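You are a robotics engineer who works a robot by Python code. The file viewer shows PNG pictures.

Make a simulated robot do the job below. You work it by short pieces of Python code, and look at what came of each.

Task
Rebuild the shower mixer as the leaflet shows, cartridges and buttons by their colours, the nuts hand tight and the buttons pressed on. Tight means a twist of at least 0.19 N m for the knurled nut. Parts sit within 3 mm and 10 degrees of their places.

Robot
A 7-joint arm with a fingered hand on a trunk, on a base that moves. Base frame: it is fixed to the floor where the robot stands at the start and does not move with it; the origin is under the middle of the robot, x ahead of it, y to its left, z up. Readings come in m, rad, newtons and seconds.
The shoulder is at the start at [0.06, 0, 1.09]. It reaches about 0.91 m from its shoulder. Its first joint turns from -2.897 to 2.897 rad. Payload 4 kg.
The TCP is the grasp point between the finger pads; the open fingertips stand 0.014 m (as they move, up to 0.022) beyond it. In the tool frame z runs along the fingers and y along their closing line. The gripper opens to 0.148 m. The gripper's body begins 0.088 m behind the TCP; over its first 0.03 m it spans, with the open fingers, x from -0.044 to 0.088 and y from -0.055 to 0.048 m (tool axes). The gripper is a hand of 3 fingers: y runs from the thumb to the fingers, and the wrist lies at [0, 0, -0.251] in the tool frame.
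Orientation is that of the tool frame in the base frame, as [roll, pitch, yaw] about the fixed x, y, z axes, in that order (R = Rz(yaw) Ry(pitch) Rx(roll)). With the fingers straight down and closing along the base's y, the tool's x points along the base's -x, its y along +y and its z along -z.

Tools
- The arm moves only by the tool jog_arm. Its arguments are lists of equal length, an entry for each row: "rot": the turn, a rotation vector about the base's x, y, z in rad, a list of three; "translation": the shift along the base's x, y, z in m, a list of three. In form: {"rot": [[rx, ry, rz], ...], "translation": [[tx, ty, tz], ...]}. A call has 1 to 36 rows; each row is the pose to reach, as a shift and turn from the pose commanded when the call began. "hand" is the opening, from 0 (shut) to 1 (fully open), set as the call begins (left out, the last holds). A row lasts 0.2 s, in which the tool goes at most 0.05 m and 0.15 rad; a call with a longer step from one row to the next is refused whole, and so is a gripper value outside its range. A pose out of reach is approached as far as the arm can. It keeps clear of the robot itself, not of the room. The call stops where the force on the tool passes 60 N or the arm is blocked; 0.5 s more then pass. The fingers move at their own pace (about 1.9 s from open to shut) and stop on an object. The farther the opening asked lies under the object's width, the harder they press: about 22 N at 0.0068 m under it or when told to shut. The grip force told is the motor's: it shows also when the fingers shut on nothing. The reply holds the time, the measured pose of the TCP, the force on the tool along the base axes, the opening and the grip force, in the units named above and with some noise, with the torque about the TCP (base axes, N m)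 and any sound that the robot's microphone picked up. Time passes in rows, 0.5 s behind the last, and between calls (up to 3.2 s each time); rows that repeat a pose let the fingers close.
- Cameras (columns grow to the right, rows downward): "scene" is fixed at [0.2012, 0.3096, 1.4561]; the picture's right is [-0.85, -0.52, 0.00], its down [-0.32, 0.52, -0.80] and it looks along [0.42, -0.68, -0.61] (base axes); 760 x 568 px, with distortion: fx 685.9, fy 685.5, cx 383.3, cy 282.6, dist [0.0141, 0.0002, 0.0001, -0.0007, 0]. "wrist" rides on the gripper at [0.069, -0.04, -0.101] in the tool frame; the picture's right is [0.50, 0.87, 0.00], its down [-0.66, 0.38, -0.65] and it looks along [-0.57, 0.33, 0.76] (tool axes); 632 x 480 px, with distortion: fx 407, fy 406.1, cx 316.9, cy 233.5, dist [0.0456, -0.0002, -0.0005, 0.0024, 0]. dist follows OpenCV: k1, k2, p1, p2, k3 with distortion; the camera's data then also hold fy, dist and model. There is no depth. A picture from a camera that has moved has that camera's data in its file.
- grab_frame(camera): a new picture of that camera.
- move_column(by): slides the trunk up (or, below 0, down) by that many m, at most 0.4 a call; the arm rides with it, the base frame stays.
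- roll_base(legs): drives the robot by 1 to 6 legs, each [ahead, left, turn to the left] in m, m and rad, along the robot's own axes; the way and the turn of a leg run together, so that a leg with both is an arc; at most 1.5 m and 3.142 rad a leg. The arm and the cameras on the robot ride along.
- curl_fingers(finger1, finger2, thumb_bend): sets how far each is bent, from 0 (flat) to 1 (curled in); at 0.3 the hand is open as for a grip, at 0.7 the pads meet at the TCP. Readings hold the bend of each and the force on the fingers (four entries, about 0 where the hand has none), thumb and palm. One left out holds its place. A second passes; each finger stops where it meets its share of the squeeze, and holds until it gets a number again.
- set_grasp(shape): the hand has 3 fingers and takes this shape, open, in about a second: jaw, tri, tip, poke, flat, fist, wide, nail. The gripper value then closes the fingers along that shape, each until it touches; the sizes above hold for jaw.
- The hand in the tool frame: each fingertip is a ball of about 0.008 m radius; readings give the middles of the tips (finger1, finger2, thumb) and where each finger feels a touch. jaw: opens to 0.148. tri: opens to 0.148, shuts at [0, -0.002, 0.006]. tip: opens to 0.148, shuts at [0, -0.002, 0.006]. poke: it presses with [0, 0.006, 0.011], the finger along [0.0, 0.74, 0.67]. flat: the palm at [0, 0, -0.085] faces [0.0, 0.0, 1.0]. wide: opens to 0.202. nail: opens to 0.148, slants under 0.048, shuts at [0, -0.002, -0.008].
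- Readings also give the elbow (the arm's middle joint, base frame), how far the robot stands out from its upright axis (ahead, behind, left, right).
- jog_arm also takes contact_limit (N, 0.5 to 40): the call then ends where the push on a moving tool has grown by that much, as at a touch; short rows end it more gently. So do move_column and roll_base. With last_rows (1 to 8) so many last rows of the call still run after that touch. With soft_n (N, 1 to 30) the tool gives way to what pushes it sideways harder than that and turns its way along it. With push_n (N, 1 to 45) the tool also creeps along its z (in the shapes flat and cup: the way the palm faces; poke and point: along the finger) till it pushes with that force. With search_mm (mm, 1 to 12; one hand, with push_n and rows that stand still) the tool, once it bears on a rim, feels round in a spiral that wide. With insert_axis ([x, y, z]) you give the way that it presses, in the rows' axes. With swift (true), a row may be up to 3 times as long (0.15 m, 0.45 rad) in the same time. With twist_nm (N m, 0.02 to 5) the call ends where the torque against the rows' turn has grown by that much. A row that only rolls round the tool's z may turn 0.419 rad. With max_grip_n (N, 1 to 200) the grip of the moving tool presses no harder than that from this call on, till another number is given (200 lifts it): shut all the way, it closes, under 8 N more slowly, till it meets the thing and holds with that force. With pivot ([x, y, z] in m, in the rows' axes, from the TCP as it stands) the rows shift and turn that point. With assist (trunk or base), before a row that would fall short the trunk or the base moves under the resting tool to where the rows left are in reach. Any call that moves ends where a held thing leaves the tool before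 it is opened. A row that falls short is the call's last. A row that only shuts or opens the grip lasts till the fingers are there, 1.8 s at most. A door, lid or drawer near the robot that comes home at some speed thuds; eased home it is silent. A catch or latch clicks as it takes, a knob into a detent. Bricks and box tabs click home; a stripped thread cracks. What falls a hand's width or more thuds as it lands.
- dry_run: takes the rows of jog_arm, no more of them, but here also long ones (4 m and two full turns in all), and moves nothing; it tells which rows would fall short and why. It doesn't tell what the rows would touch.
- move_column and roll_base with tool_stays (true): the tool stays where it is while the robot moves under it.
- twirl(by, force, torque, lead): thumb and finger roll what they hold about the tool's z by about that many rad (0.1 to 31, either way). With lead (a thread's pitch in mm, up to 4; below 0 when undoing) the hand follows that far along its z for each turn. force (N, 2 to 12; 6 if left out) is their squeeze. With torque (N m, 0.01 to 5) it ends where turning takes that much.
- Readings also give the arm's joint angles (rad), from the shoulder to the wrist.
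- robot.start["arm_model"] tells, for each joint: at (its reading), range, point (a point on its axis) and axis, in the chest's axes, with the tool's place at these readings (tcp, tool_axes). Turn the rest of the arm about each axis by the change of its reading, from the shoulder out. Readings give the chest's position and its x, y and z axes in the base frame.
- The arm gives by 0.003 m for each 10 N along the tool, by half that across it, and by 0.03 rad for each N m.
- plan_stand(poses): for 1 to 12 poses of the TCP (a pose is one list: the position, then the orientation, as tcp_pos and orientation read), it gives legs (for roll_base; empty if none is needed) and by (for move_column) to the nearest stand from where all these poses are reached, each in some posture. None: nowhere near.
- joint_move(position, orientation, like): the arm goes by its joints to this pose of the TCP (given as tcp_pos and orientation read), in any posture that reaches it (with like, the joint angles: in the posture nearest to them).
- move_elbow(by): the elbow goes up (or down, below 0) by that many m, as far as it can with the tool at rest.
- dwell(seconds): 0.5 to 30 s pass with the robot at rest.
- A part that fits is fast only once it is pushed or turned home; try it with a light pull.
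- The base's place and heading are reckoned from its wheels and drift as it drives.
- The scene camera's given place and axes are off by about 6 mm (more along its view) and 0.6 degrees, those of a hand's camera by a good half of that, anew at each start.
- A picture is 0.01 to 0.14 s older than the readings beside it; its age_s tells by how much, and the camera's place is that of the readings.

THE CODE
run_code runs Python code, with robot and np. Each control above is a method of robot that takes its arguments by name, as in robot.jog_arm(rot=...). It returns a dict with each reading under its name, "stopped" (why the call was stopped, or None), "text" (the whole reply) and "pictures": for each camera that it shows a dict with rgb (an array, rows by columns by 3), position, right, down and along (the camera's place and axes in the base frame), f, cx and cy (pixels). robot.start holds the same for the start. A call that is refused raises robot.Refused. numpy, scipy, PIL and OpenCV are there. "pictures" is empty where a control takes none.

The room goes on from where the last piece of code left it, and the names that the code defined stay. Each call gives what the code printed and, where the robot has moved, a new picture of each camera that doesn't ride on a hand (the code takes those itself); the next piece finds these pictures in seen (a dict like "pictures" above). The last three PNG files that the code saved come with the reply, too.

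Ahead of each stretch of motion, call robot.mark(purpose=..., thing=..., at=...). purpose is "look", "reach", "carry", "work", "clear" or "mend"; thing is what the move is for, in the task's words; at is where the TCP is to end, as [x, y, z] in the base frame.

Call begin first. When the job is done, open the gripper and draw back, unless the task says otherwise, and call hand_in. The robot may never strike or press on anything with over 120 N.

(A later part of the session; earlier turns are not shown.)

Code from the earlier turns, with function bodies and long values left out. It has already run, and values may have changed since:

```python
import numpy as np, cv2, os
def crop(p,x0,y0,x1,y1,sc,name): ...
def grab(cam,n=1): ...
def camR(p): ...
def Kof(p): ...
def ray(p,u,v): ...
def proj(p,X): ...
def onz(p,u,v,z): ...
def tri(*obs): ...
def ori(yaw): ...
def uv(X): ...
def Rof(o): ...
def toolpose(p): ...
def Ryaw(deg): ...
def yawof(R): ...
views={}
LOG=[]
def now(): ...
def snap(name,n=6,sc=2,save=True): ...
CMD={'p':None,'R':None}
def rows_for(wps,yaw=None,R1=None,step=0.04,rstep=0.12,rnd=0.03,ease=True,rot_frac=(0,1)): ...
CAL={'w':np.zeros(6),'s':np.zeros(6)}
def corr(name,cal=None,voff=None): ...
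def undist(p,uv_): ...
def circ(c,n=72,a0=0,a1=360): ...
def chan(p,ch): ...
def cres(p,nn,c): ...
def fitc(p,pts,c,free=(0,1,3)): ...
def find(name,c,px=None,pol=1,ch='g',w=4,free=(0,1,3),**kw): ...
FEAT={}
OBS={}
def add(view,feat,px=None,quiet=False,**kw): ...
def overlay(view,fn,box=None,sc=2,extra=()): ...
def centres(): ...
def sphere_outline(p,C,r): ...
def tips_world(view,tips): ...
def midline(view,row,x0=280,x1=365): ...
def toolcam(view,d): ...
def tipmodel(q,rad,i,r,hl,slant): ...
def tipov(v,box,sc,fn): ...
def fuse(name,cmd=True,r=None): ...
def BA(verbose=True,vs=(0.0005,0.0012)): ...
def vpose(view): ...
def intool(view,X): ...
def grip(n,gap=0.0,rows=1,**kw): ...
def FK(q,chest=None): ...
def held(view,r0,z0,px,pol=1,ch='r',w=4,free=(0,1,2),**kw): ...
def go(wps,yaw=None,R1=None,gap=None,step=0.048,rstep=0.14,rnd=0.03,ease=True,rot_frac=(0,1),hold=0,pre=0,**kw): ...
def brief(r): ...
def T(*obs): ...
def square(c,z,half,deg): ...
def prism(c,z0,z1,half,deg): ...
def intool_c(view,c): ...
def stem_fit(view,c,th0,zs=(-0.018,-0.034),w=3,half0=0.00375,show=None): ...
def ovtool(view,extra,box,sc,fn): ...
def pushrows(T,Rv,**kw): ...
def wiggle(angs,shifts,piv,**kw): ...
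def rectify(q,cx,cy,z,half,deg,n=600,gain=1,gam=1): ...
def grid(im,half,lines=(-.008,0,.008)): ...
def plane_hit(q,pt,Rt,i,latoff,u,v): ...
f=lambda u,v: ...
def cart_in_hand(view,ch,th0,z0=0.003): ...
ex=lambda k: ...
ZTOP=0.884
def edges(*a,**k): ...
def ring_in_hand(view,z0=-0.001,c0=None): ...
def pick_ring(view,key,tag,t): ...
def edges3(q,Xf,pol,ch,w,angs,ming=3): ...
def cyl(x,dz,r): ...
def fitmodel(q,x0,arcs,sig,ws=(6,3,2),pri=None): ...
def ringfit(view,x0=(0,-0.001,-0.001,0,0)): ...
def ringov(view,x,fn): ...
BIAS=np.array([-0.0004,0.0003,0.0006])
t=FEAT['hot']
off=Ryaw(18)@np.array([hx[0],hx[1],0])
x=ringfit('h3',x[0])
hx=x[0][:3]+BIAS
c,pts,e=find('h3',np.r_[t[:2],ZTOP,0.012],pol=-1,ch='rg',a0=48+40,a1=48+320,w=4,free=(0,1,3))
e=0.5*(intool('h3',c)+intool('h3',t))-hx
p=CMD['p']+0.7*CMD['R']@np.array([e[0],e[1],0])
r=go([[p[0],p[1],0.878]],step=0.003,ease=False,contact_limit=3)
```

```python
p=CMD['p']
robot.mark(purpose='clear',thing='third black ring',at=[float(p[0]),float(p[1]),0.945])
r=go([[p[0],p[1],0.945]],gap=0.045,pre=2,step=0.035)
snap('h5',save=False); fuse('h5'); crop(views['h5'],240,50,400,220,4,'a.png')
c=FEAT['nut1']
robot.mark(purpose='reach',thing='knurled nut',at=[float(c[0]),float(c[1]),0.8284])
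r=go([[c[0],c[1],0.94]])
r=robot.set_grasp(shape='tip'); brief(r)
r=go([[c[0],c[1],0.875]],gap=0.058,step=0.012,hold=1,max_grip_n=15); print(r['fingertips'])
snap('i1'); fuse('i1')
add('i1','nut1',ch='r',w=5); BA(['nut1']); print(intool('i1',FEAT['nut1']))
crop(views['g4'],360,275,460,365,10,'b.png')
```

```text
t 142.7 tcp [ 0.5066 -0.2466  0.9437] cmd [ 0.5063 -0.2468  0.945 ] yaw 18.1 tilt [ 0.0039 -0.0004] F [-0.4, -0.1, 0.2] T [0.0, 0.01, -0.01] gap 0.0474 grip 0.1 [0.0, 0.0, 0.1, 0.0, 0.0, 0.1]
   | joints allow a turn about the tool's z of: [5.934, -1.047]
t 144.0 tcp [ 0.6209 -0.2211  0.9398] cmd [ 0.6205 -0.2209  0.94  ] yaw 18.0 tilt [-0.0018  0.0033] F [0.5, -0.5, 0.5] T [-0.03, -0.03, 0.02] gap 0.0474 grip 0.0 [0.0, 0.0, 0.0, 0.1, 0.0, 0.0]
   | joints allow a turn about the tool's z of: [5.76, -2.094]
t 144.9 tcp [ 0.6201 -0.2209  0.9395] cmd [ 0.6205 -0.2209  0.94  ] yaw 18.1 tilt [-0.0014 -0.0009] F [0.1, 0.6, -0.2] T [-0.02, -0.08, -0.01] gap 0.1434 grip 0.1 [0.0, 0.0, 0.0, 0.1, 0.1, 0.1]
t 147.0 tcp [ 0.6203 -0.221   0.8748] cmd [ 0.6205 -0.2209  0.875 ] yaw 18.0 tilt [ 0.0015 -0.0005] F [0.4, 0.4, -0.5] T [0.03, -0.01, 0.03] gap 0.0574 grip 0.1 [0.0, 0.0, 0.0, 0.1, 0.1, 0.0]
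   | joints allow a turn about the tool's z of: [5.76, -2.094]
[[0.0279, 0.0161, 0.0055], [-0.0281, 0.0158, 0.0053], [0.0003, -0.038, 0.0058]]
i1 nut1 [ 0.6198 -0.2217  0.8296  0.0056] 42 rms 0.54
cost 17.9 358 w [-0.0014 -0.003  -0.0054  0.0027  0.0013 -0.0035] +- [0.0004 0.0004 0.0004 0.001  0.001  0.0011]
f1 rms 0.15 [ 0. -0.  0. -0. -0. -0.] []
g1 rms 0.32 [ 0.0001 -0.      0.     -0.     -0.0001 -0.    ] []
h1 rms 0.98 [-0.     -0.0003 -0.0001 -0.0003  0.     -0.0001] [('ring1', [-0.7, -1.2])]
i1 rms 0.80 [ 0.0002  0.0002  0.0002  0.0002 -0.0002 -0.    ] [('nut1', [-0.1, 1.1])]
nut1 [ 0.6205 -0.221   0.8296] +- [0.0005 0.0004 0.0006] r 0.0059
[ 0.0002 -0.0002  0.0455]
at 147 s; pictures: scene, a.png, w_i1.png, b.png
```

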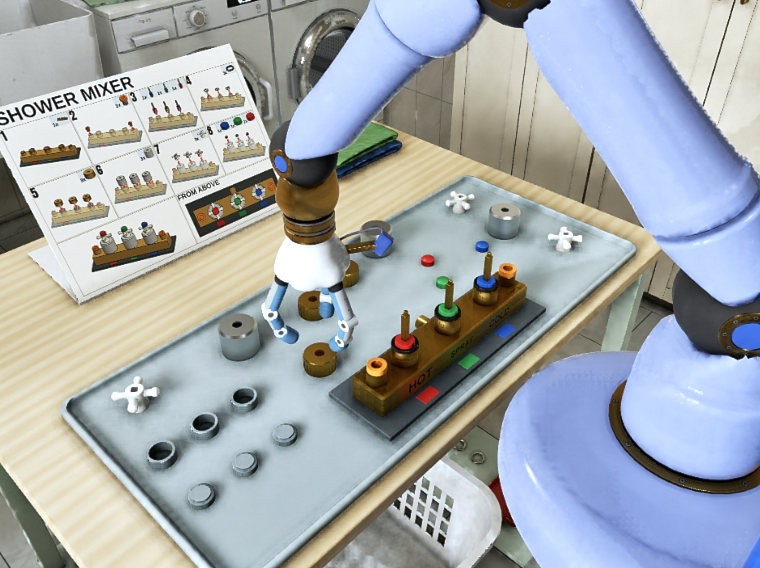

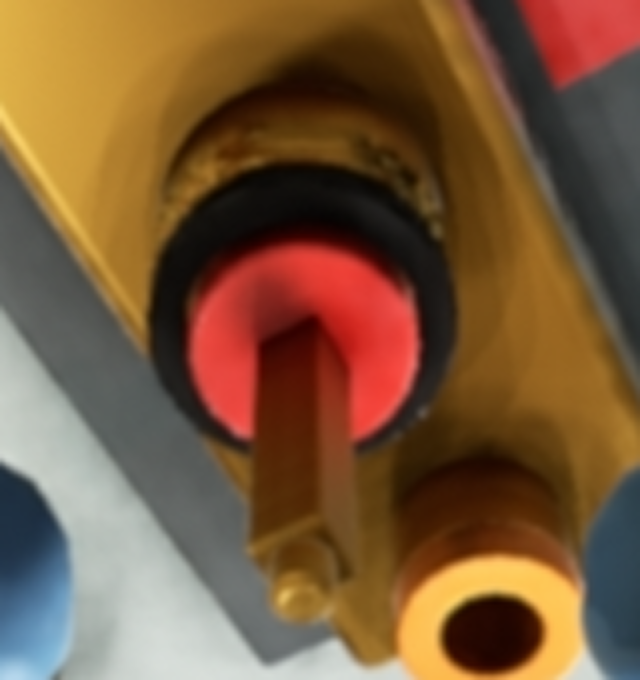

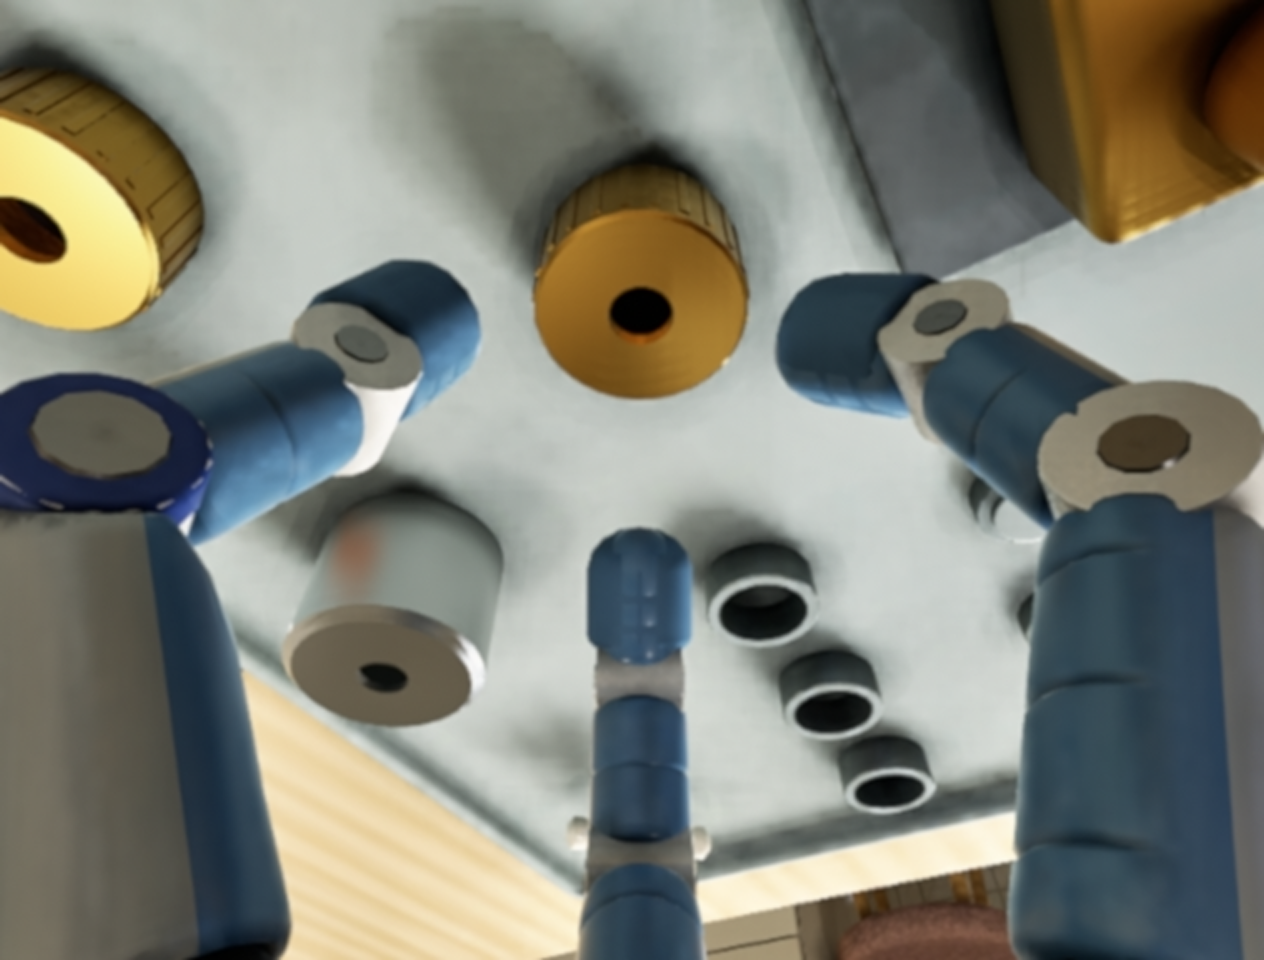

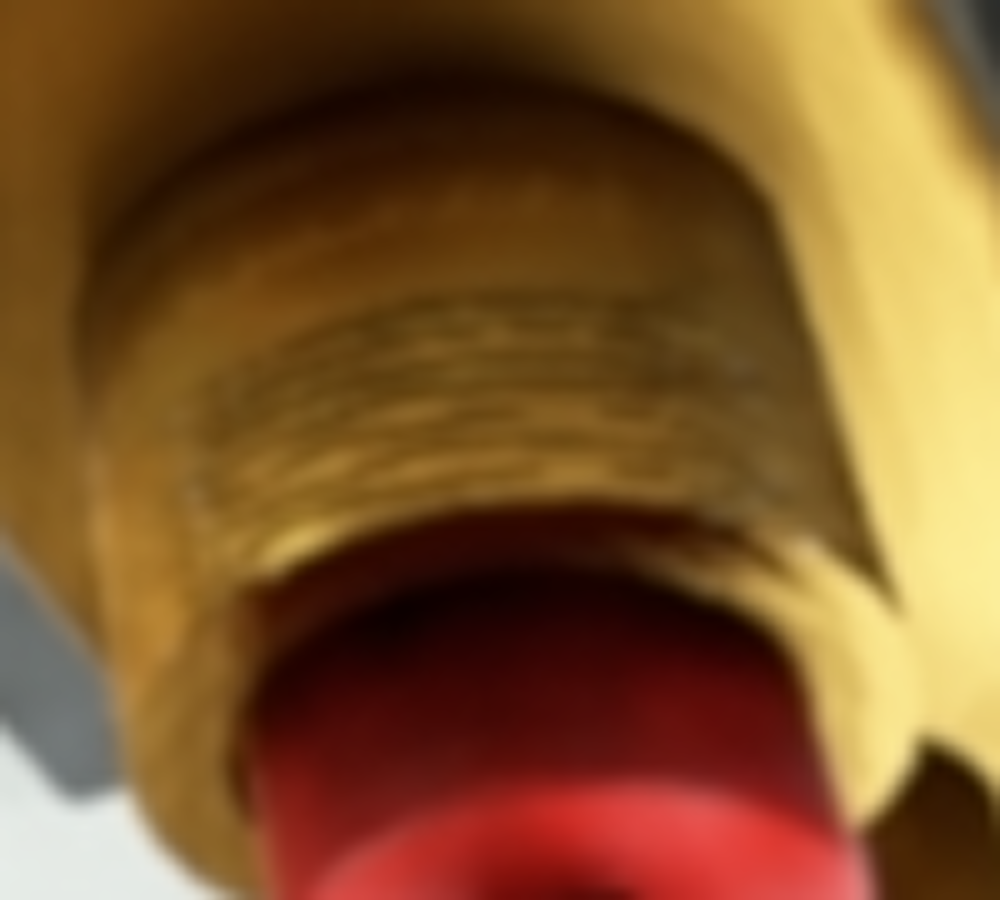

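```python
del OBS[('i1','nut1')]
c,pts,e=find('i1',np.r_[FEAT['nut1'][:3],0.021],pol=-1,ch='rb',a0=-30,a1=126,w=4); print(c,len(pts),intool('i1',c))
p=CMD['p']+CMD['R']@np.array([0.0002,-0.0002,0])
r=go([[p[0],p[1],0.8285]],step=0.016)
snap('i2',save=False); fuse('i2')
r=grip(15); assert 0.036<r['finger_gap']<0.048
snap('i3',save=False); fuse('i3')
NARC=[(0,.0209,-1,'rb',65,128),(0,.0209,-1,'rb',172,235),(0,.0064,1,'r',-120,60),(0.0235,.0212,-1,'rb',-58,-2)]
def nutfit(view,x0=(0,0,-0.001,0,0),arcs=NARC,zs=.0004):
    return fitmodel(toolcam(view,CAL['w']),x0,arcs,np.array([.005,.005,zs,.03,.03]),pri=(0,0,x0[2],0,0))
print(nutfit('i2')); x=nutfit('i3'); print(x)
t=FEAT['hot']; hx=x[0]; off=Ryaw(18)@np.array([hx[0],hx[1],0])
robot.mark(purpose='carry',thing='knurled nut',at=[float(t[0]),float(t[1]),0.895])
r=go([[p[0],p[1],0.965],[t[0]-off[0],t[1]-off[1],0.968]],rnd=0.035,step=0.04)
snap('i4'); fuse('i4'); x=nutfit('i4',x[0]); print(x)
A=np.arange(0,360,6.); ovtool('i4',[cyl(x[0],a[0],a[1])(A) for a in NARC]+[np.r_[intool('i4',np.r_[t[:2],0.8793]),0.0172]],(230,60,410,300),5,'a.png')
```

```text
[ 0.6203 -0.2211  0.8296  0.0218] 60 [ 0.0004 -0.0003  0.0455]
t 148.3 tcp [ 0.6208 -0.2216  0.8275] cmd [ 0.6204 -0.2212  0.8285] yaw 18.0 tilt [-0.0012 -0.0015] F [-0.8, -0.2, -0.5] T [-0.03, 0.0, 0.02] gap 0.0593 grip 0.1 [0.1, 0.0, 0.1, 0.0, 0.0, 0.1]
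   | joints allow a turn about the tool's z of: [5.76, -2.094]
t 150.0 tcp [ 0.6209 -0.2215  0.8271] cmd [ 0.6204 -0.2212  0.8285] yaw 18.0 tilt [-0.001  -0.0019] F [-1.0, 0.0, -0.3] T [-0.03, 0.02, 0.01] gap 0.0415 grip 14.8 [12.6, 12.5, 0.1, 0.0, 11.8, 0.0]
   | mean force: [0.17, 0.04, 0.14]
   | touch: [[0.0185, 0.0121, 0.0051], [-0.0191, 0.0114, 0.0052], [0.0012, -0.0205, 0.0052]]
   | joints allow a turn about the tool's z of: [5.76, -2.094]
[[0.0229, 0.013, 0.0048], [-0.0237, 0.0144, 0.0049], [-0.0006, -0.0271, 0.0053]]
(array([ 0.0009, -0.0001, -0.0031,  0.0051,  0.0129]), [16, 16, 45, 14], 0.27)
(array([ 0.0008, -0.0007, -0.0037,  0.0074,  0.0183]), [16, 16, 45, 14], 0.28)
t 152.1 tcp [ 0.5071 -0.2477  0.9671] cmd [ 0.5068 -0.248   0.968 ] yaw 18.0 tilt [ 0.0021 -0.0033] F [0.2, -0.2, -2.3] T [-0.03, 0.02, -0.02] gap 0.0415 grip 15.1 [13.0, 12.0, 0.1, 0.0, 12.4, 0.0]
   | touch: [[0.0192, 0.0105, 0.0048], [-0.0203, 0.0119, 0.0051], [0.0009, -0.0219, 0.0057]]
   | joints allow a turn about the tool's z of: [5.934, -1.047]
(array([ 0.0012, -0.0008, -0.0039,  0.0139,  0.01  ]), [16, 16, 15, 5], 0.53)
at 152 s; pictures: scene, w_i4.png, a.png
```

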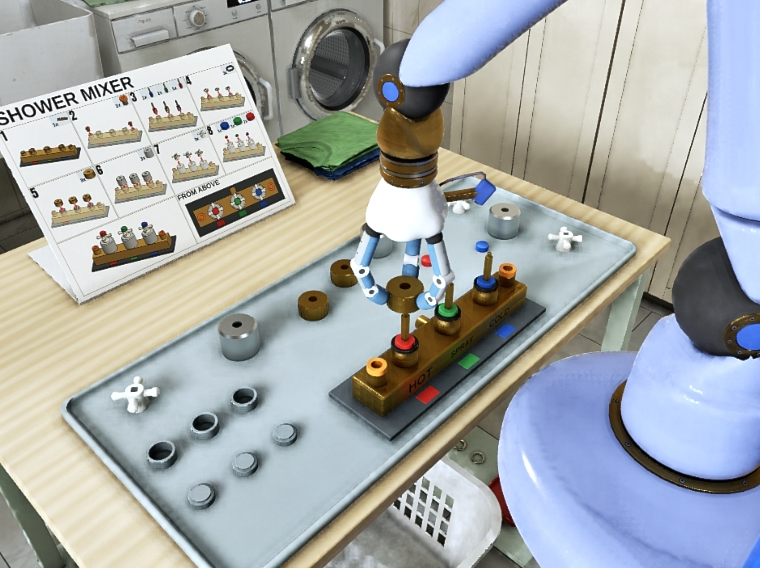

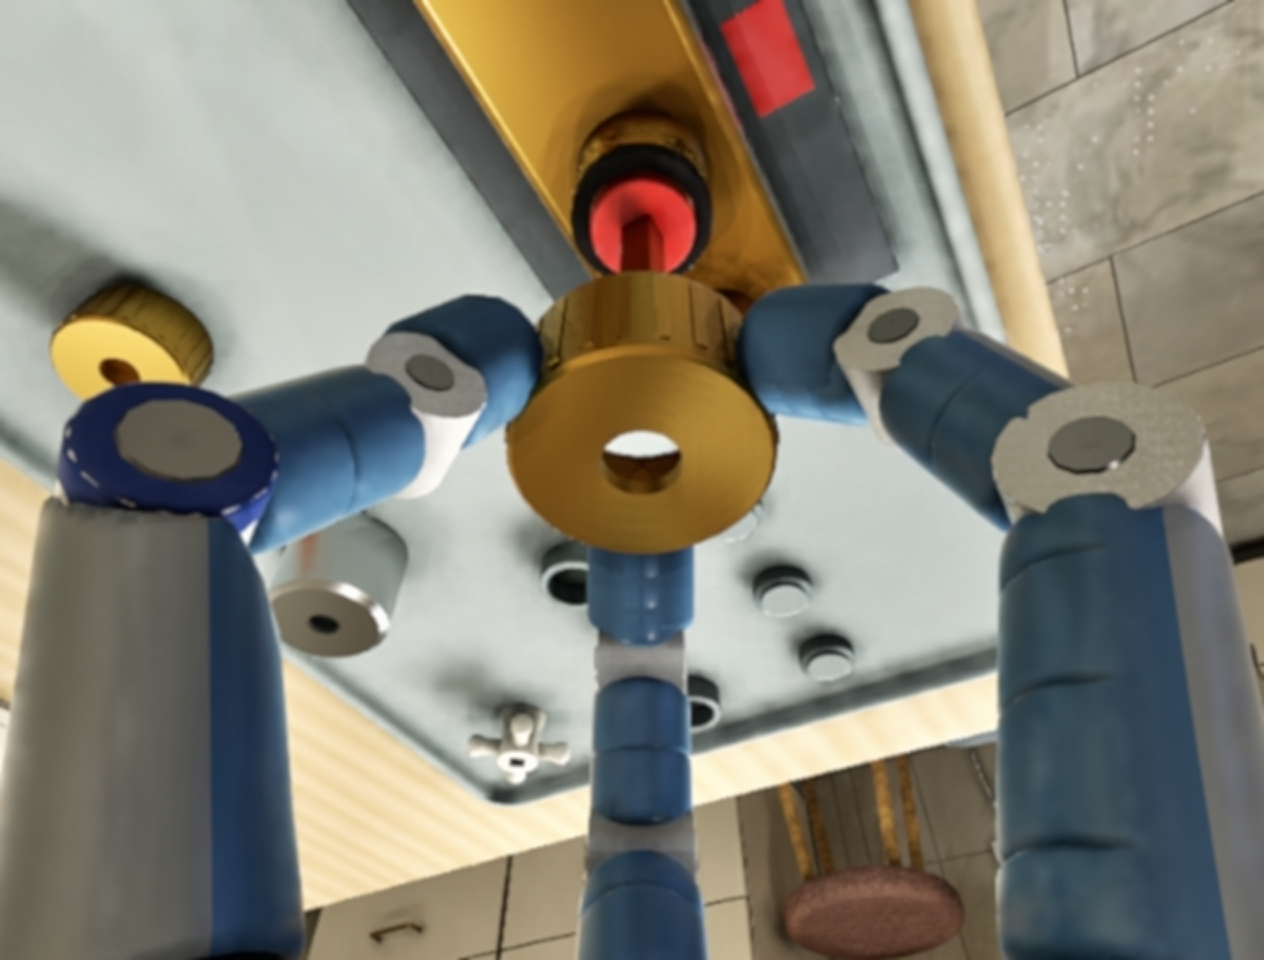

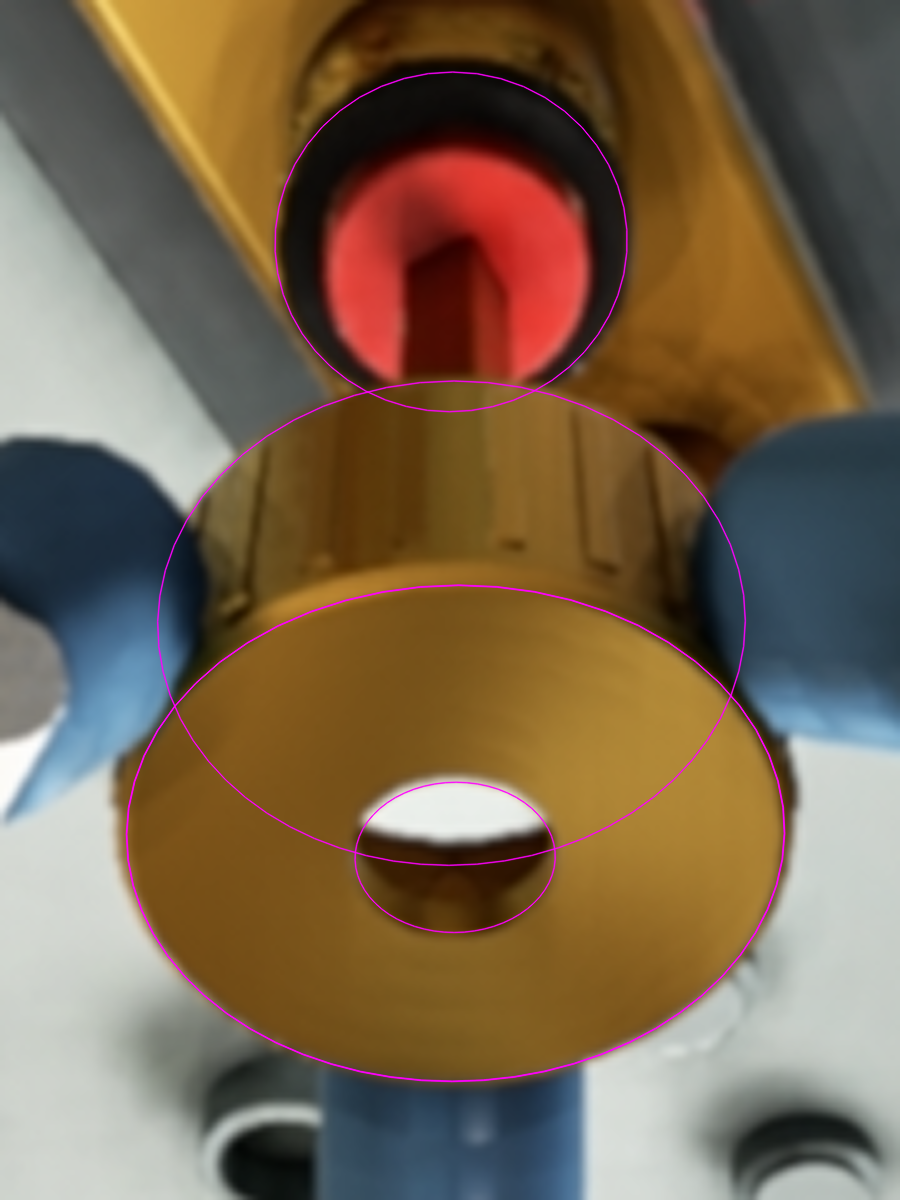

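```python
NB=np.array([-0.0007,0.0003,0.0013]); hx=x[0][:3]+NB
c,pts,e=find('i4',np.r_[t[:2],ZTOP,0.012],pol=-1,ch='rg',a0=48+50,a1=48+310,w=4,free=(0,1,3)); print(c,len(pts),intool('i4',c),intool('i4',t),hx)
e=0.7*intool('i4',c)+0.3*intool('i4',t)-hx; print(e)
p=CMD['p']+CMD['R']@np.array([e[0],e[1],0])
r=go([[p[0],p[1],0.938]],step=0.02)
r=go([[p[0],p[1],0.884]],step=0.005,ease=False,contact_limit=4)
snap('i5'); fuse('i5',False); print(nutfit('i5',x[0]))
```

```text
[ 0.5063 -0.2481  0.884   0.0126] 60 [ 0.0009 -0.0001  0.0834] [ 0.0013 -0.0008  0.092 ] [ 0.0005 -0.0005 -0.0026]
[0.0005 0.0003 0.0886]
t 153.0 tcp [ 0.5058 -0.2473  0.9382] cmd [ 0.5062 -0.2479  0.938 ] yaw 18.0 tilt [ 0.0005 -0.001 ] F [0.2, -0.4, -1.3] T [0.02, 0.0, 0.0] gap 0.0415 grip 14.3 [13.0, 12.0, 0.0, 0.0, 12.6, 0.0]
   | touch: [[0.0191, 0.0099, 0.005], [-0.0201, 0.0111, 0.0044], [0.0008, -0.0217, 0.0052]]
   | joints allow a turn about the tool's z of: [5.934, -1.047]
t 155.8 tcp [ 0.5063 -0.2482  0.892 ] cmd [ 0.5062 -0.2479  0.892 ] yaw 18.0 tilt [-0.0002  0.0004] F [-1.4, -0.1, -0.4] T [-0.01, 0.0, 0.01] gap 0.0419 grip 15.4 [13.5, 13.5, 0.0, 0.0, 13.6, 0.0]
   | touch: [[0.0195, 0.0097, 0.005], [-0.0199, 0.0095, 0.005], [0.0011, -0.0227, 0.0045]]
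   | joints allow a turn about the tool's z of: [5.934, -2.094]
   | stopped in row 11: the force on the tool changed by as much as was asked; the commanded pose now lies on the row's line, as far along as the tool got
(array([ 0.0019, -0.0015, -0.0047,  0.0006,  0.0228]), [16, 16, 45, 14], 0.36)
at 156 s; pictures: scene, w_i5.png
```

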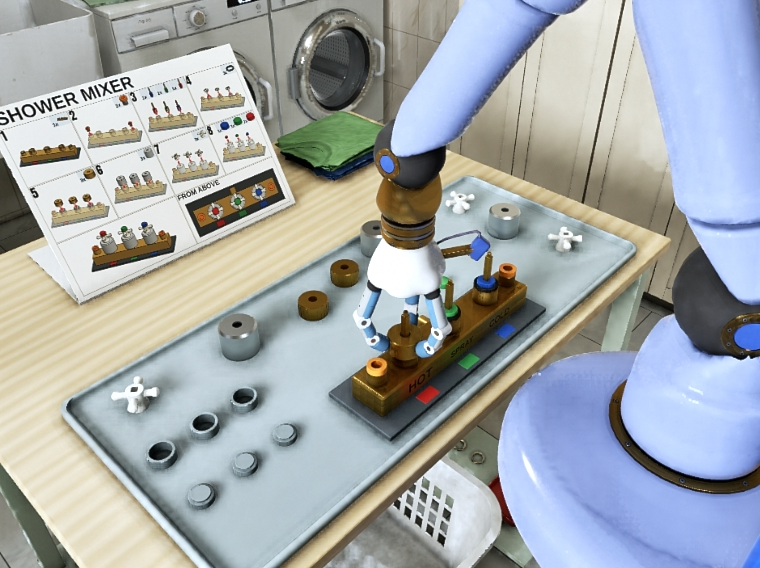

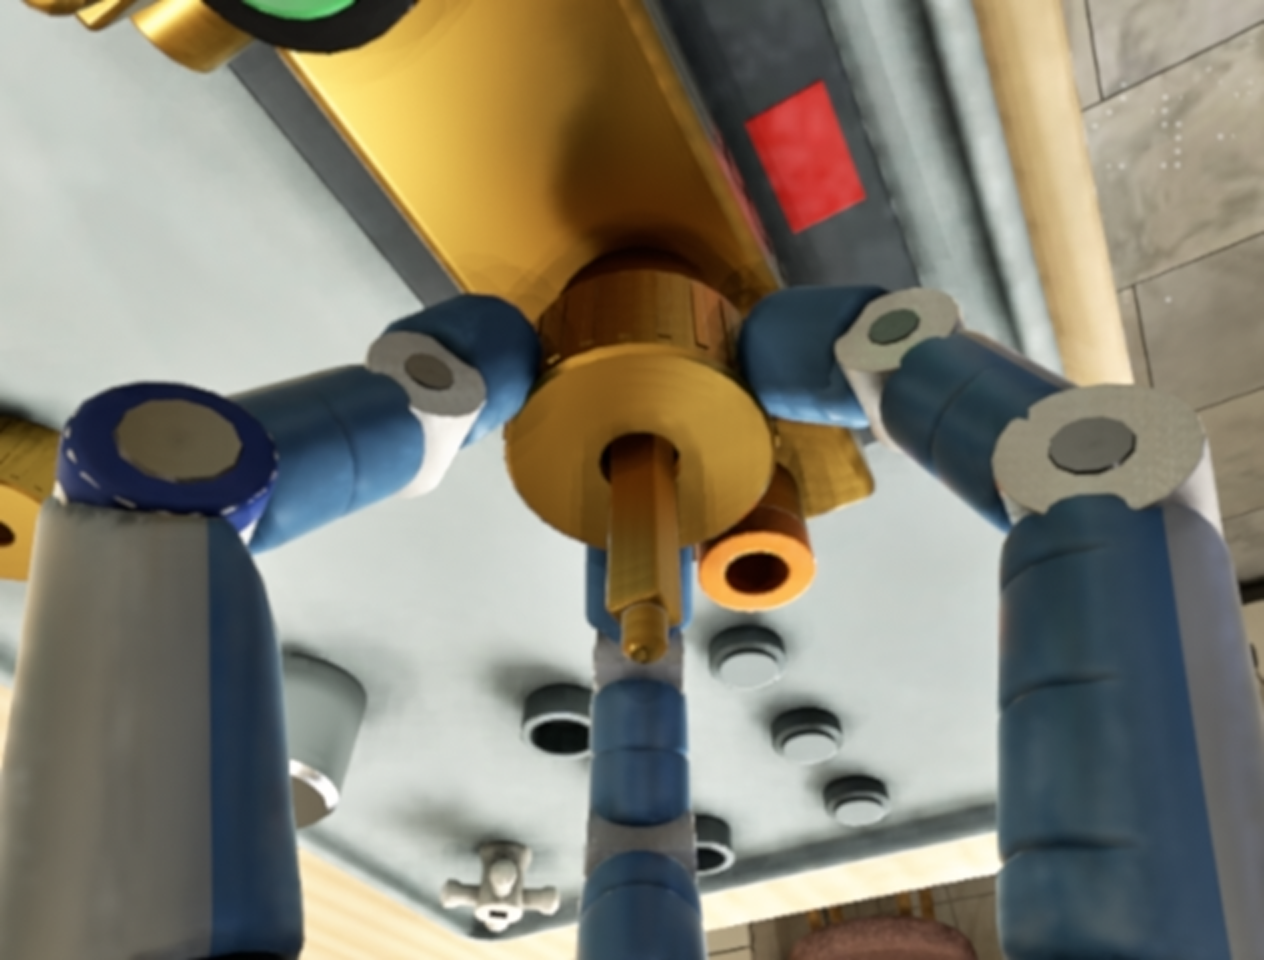

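```python
print(LOG[-1][0]['joint angles'])
robot.mark(purpose='work',thing='knurled nut',at=[float(CMD['p'][0]),float(CMD['p'][1]),0.888])
sh=CMD['R']@np.array([0.0009,-0.0008,0])
angs=np.cumsum([0.1,0.25]+[0.4]*10+[0.3,0.15])
r=pushrows([sh]*len(angs),[[0,0,-a] for a in angs],push_n=2.5,twist_nm=0.15,max_grip_n=10)
print(r['joint angles'],angs[-1])
snap('i6'); fuse('i6',False); print(nutfit('i6',x[0]))
```

```text
[-0.51, 0.314, -0.337, 2.297, 0.194, 0.555, -2.075]
t 159.1 tcp [ 0.506  -0.2489  0.891 ] cmd [ 0.5056 -0.2489  0.891 ] yaw 102.9 tilt [-0.0019 -0.0041] F [1.2, -1.3, 0.1] T [0.01, -0.02, 0.04] gap 0.0402 grip 9.8 [9.0, 8.1, 0.0, 0.0, 9.1, 0.1]
   | touch: [[0.0181, 0.0102, 0.0062], [-0.0203, 0.0104, 0.0044], [-0.0001, -0.0221, 0.0054]]
   | joints allow a turn about the tool's z of: [1.222, -6.283]
[-1.258, 0.726, -1.276, 2.3, 0.981, 0.871, 2.014] 4.8
(array([ 0.0016, -0.0015, -0.0041,  0.0074,  0.0163]), [16, 16, 45, 11], 0.46)
at 159 s; pictures: scene, w_i6.png
```

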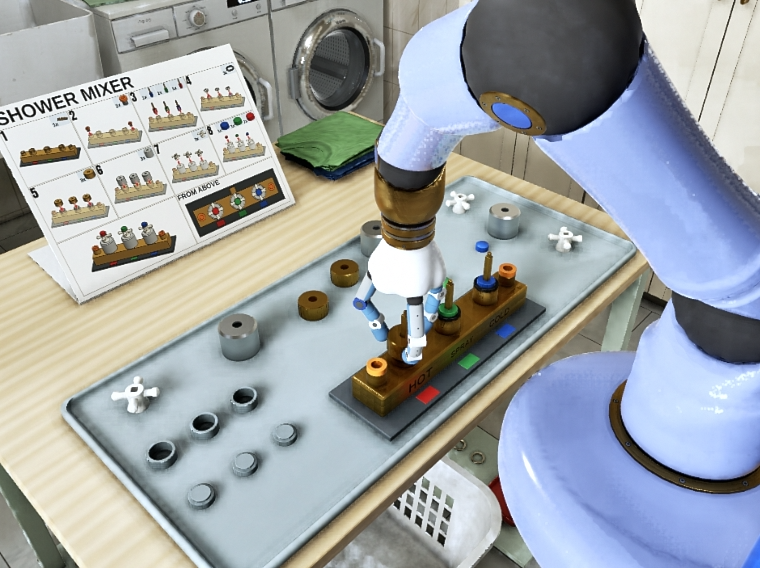

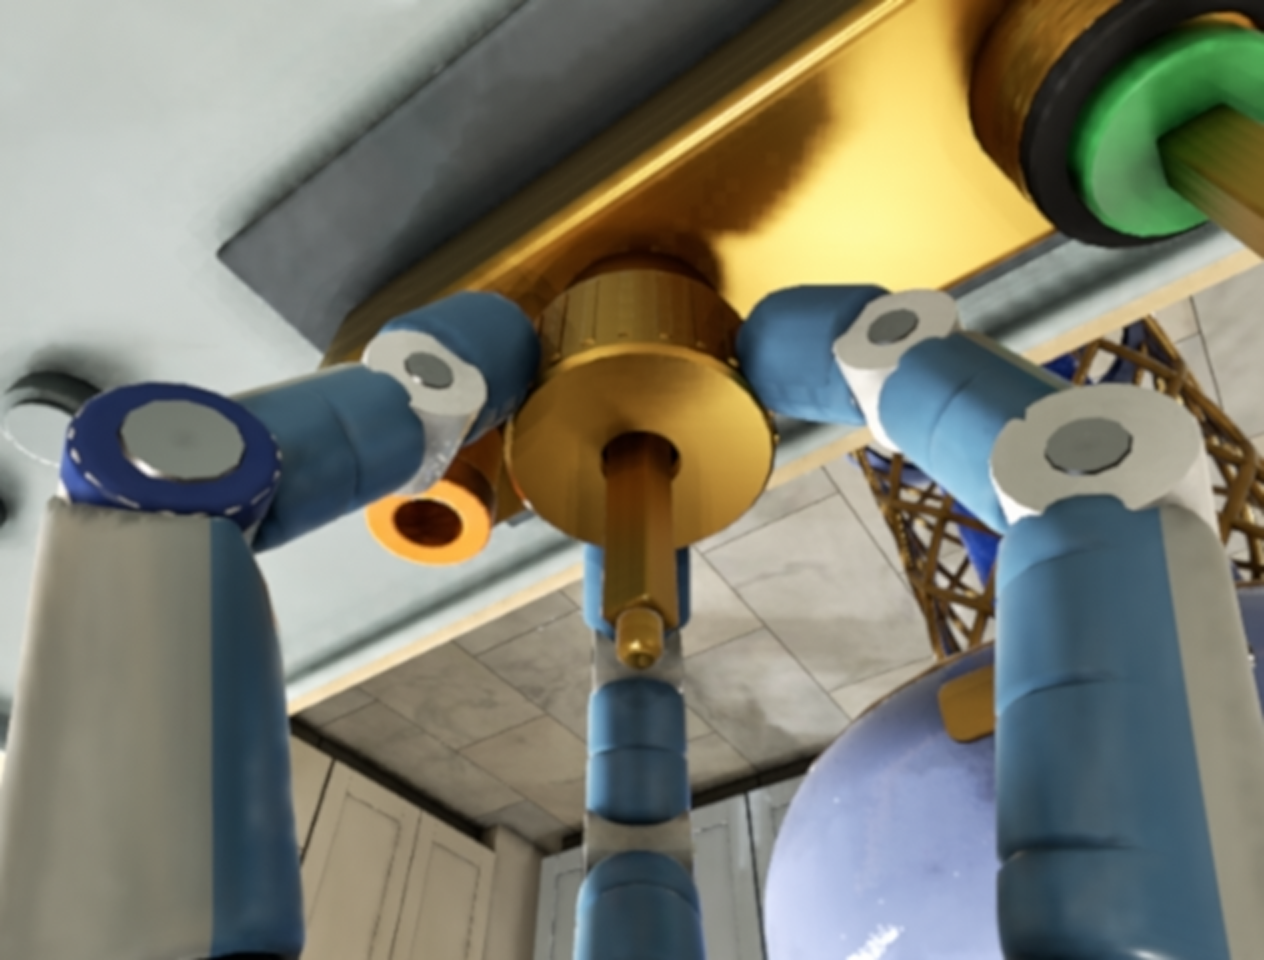

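```python
def resync():
    pm,Rm=now(); r=LOG[-1][0]; CMD['p']=(pm+np.array(r['tcp_pos']))/2; CMD['R']=Ryaw((yawof(Rm)+yawof(Rof(r['orientation'])))/2)
def nutz(view,key):
    t=FEAT[key]; q=corr(view); pt,Rt=vpose(view)
    x=nutfit(view,(0.001,-0.001,-0.004,0,0),zs=.004)[0]; u=proj(toolcam(view,CAL['w']),x[:3])[0]
    o,d_=ray(q,*u); k=((t[:2]-o[:2])@d_[:2])/(d_[:2]@d_[:2]); return (o+k*d_)[2],(pt+Rt@(x[:3]+NB))[2],x[:3]
print(nutz('i5','hot'),nutz('i6','hot'))
r=robot.twirl(by=6.3,force=8,torque=0.26,lead=1.5); brief(r); resync(); print(r['joint angles'],r['fingertips'])
snap('i7'); fuse('i7',False); print(nutz('i7','hot'))
```

```text
(np.float64(0.8946340796604144), np.float64(0.8956474808064742), array([ 0.002 , -0.0016, -0.0049])) (np.float64(0.8927783881270855), np.float64(0.8940277737652402), array([ 0.0018, -0.0016, -0.0043]))
t 186.9 tcp [ 0.5062 -0.2482  0.8895] cmd [ 0.5056 -0.2489  0.891 ] yaw 102.0 tilt [0.0068 0.0016] F [0.0, 0.3, 0.1] T [0.02, -0.03, -0.01] gap 0.0549 grip 0.1 [0.0, 0.0, 0.0, 0.0, 0.1, 0.1]
   | mean force: [-0.45, -0.21, 0.13]
   | fingers rolled: 6.301
   | strokes: 3
[-1.093, 0.525, -1.033, 2.295, 0.742, 0.702, 2.234] [[0.0299, 0.0161, 0.0054], [-0.0297, 0.0169, 0.0066], [0.0002, -0.0357, 0.006]]
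(np.float64(0.891950800533131), np.float64(0.8929442984901668), array([ 0.0022, -0.001 , -0.0047]))
at 187 s; pictures: scene, w_i7.png
```

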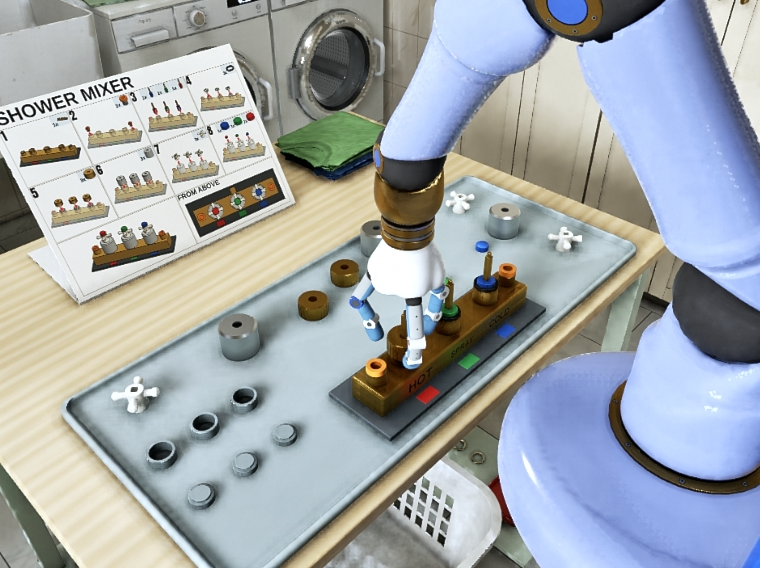

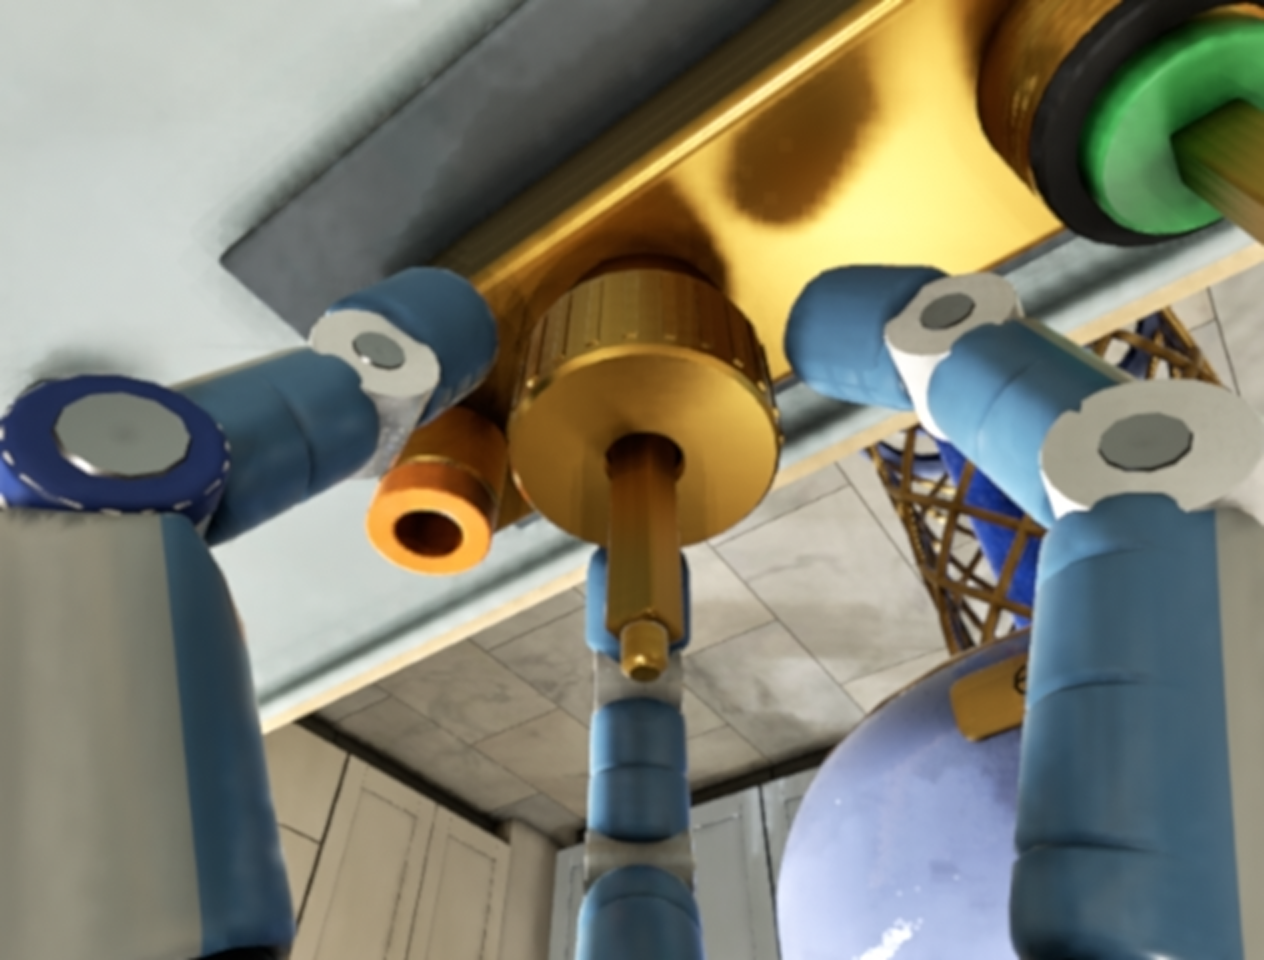

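```python
def ramp(total,vmax=0.4):
    head=[0.12,0.27]; tail=[0.27,0.12]; mid=total-sum(head)-sum(tail)
    if mid<=0: n=max(1,int(np.ceil(total/0.14))); return np.cumsum([total/n]*n)
    n=int(np.ceil(mid/vmax)); return np.cumsum(head+[mid/n]*n+tail)
YAW={'u':None}
def back_stroke(to_deg,z,xy=None,gap=0.053,lift=0.894):
    total=np.radians(to_deg-YAW['u']); angs=ramp(total); f=angs/total
    p0=CMD['p']; p1=np.r_[p0[:2] if xy is None else xy,z]
    T=[]
    for k,ff in enumerate(f):
        q=p0+(p1-p0)*ff
        if k<len(f)-2: q[2]=max(q[2],lift) if k>0 else max(q[2],0.5*(lift+p0[2]))
        elif k==len(f)-2: q[2]=max(q[2],0.5*(lift+z))
        T.append((q-p0).tolist())
    pre=1 if LOG[-1][0]['finger_gap']<0.048 else 0
    r=robot.jog_arm(rot=[[0,0,0]]*pre+[[0,0,float(a)] for a in angs],translation=[[0,0,0]]*pre+T,hand=gap/0.148,swift=True)
    assert not r['stopped'],r['text']
    CMD['p']=p1; CMD['R']=Ryaw(to_deg); YAW['u']=to_deg; brief(r); return r
def turn_stroke(total,grip_n=6,twist=0.12,vmax=0.4,close=True,push=1.5,angs=None):
    angs=ramp(total,vmax) if angs is None else angs; pre=1 if close else 0
    kw=dict(push_n=push) if push else {}
    r=robot.jog_arm(rot=[[0,0,0]]*pre+[[0,0,-float(a)] for a in angs],translation=[[0,0,0]]*(pre+len(angs)),hand=0.0,max_grip_n=grip_n,twist_nm=twist,**kw)
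    pm,Rm=now(); pm=(pm+np.array(r['tcp_pos']))/2; ym=yawof(Rm); end=YAW['u']-np.degrees(angs[-1])
    if r['stopped']:
        d=(YAW['u']-ym+10)%360-10; end=YAW['u']-d
    turned=YAW['u']-end; YAW['u']=end; CMD['R']=Ryaw(end)
    if push: CMD['p']=np.r_[CMD['p'][:2],pm[2]]
    brief(r); print('turned %.0f deg'%turned,r['joint angles']); return r
YAW['u']=yawof(CMD['R'])-360
r=back_stroke(40,0.8915,FEAT['hot'][:2]+[0,0.0003])
r=turn_stroke(5.3)
snap('i8'); fuse('i8',False); print(nutz('i8','hot'))
```

```text
t 190.5 tcp [ 0.5066 -0.2491  0.8916] cmd [ 0.5062 -0.2486  0.8915] yaw 39.9 tilt [ 0.0038 -0.0009] F [-0.2, -1.6, -0.3] T [-0.02, -0.02, 0.01] gap 0.0525 grip 0.1 [0.0, 0.1, 0.0, 0.0, 0.0, 0.0]
   | joints allow a turn about the tool's z of: [6.283, -1.745]
t 195.9 tcp [ 0.5048 -0.249   0.8896] cmd [ 0.5062 -0.2486  0.8896] yaw 96.1 tilt [ 0.006  -0.0021] F [-0.2, 0.1, 0.5] T [0.04, 0.03, 0.05] gap 0.0407 grip 5.9 [5.3, 5.0, 0.1, 0.1, 5.0, 0.1]
   | touch: [[0.0193, 0.0105, 0.0061], [-0.0197, 0.0095, 0.0055], [0.0008, -0.0226, 0.0057]]
   | joints allow a turn about the tool's z of: [1.047, -6.283]
turned 304 deg [-1.047, 0.489, -0.972, 2.299, 0.688, 0.67, 2.386]
(np.float64(0.8906347669195476), np.float64(0.8914753865151712), array([ 0.0021, -0.0015, -0.0032]))
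at 196 s; pictures: scene, w_i8.png
```

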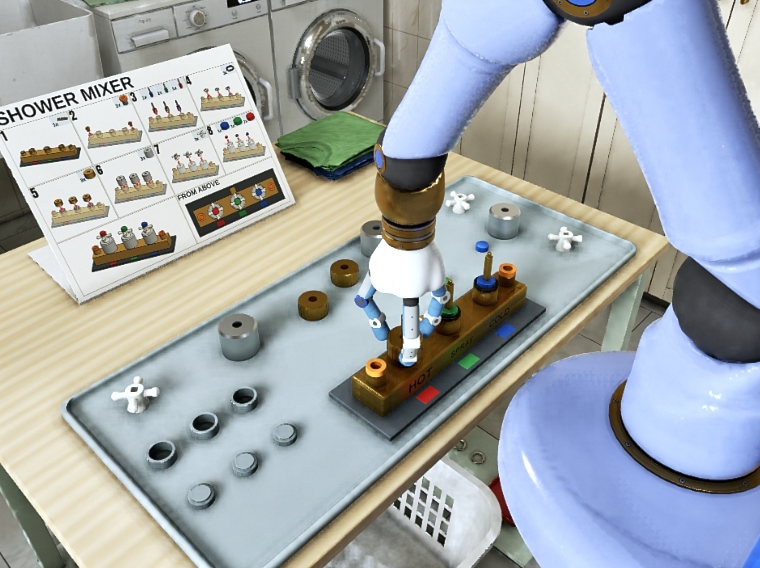

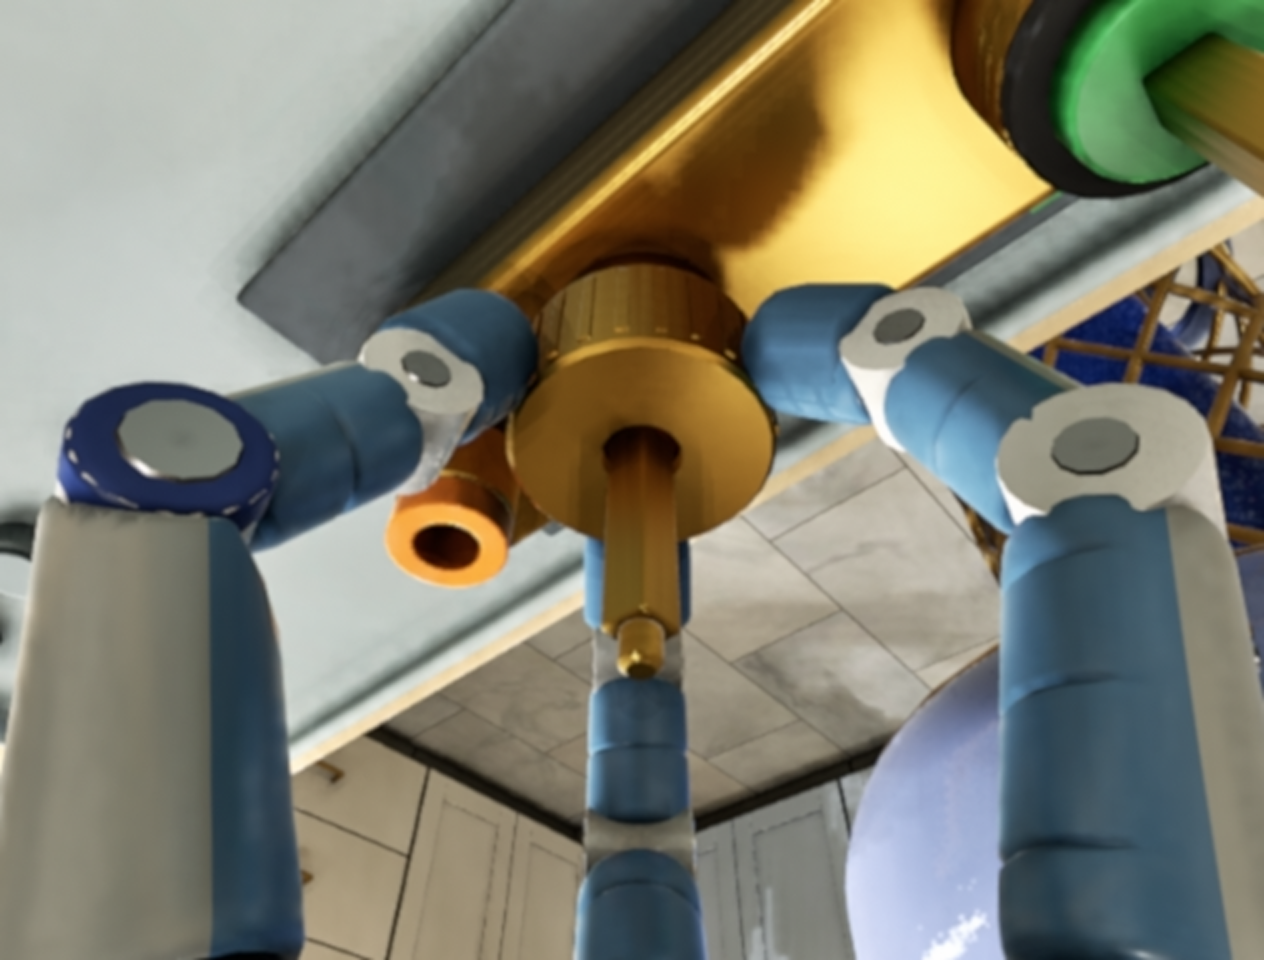

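```python
ntop=0.891
for k in range(4):
    r=back_stroke(40,max(ntop,0.888)+0.0003,FEAT['hot'][:2]+[0.0003,0.0003])
    r=turn_stroke(5.3)
    tag='i9%d'%k; snap(tag,save=False); fuse(tag,False); z=nutz(tag,'hot'); print(z); ntop=0.5*(z[0]+z[1])
    if r['stopped'] or abs(r['ft_torque'][2])>0.1: break
snap('i10')
```

```text
t 200.5 tcp [ 0.5082 -0.2489  0.8906] cmd [ 0.5065 -0.2486  0.8913] yaw 40.0 tilt [ 0.0004 -0.0026] F [0.1, 0.6, -0.3] T [0.01, -0.01, -0.02] gap 0.0529 grip 0.0 [0.1, 0.0, 0.0, 0.0, 0.0, 0.0]
   | joints allow a turn about the tool's z of: [6.283, -1.745]
t 206.4 tcp [ 0.5066 -0.2486  0.8882] cmd [ 0.5065 -0.2486  0.8882] yaw 102.9 tilt [ 0.006  -0.0018] F [0.1, 0.1, 1.3] T [0.01, 0.03, 0.18] gap 0.0401 grip 6.0 [4.8, 6.2, 0.0, 0.0, 5.6, 0.0]
   | touch: [[0.019, 0.0112, 0.0048], [-0.0189, 0.0107, 0.0048], [0.0011, -0.0221, 0.0063]]
   | joints allow a turn about the tool's z of: [1.222, -6.283]
   | stopped in row 17: the torque grew by the amount asked; the commanded pose is now the measured one
turned 297 deg [-0.984, 0.456, -0.894, 2.299, 0.623, 0.641, 2.327]
(np.float64(0.8885697142218456), np.float64(0.8898710887992699), array([ 0.0018, -0.0012, -0.0029]))
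at 206 s; pictures: scene, w_i10.png
```

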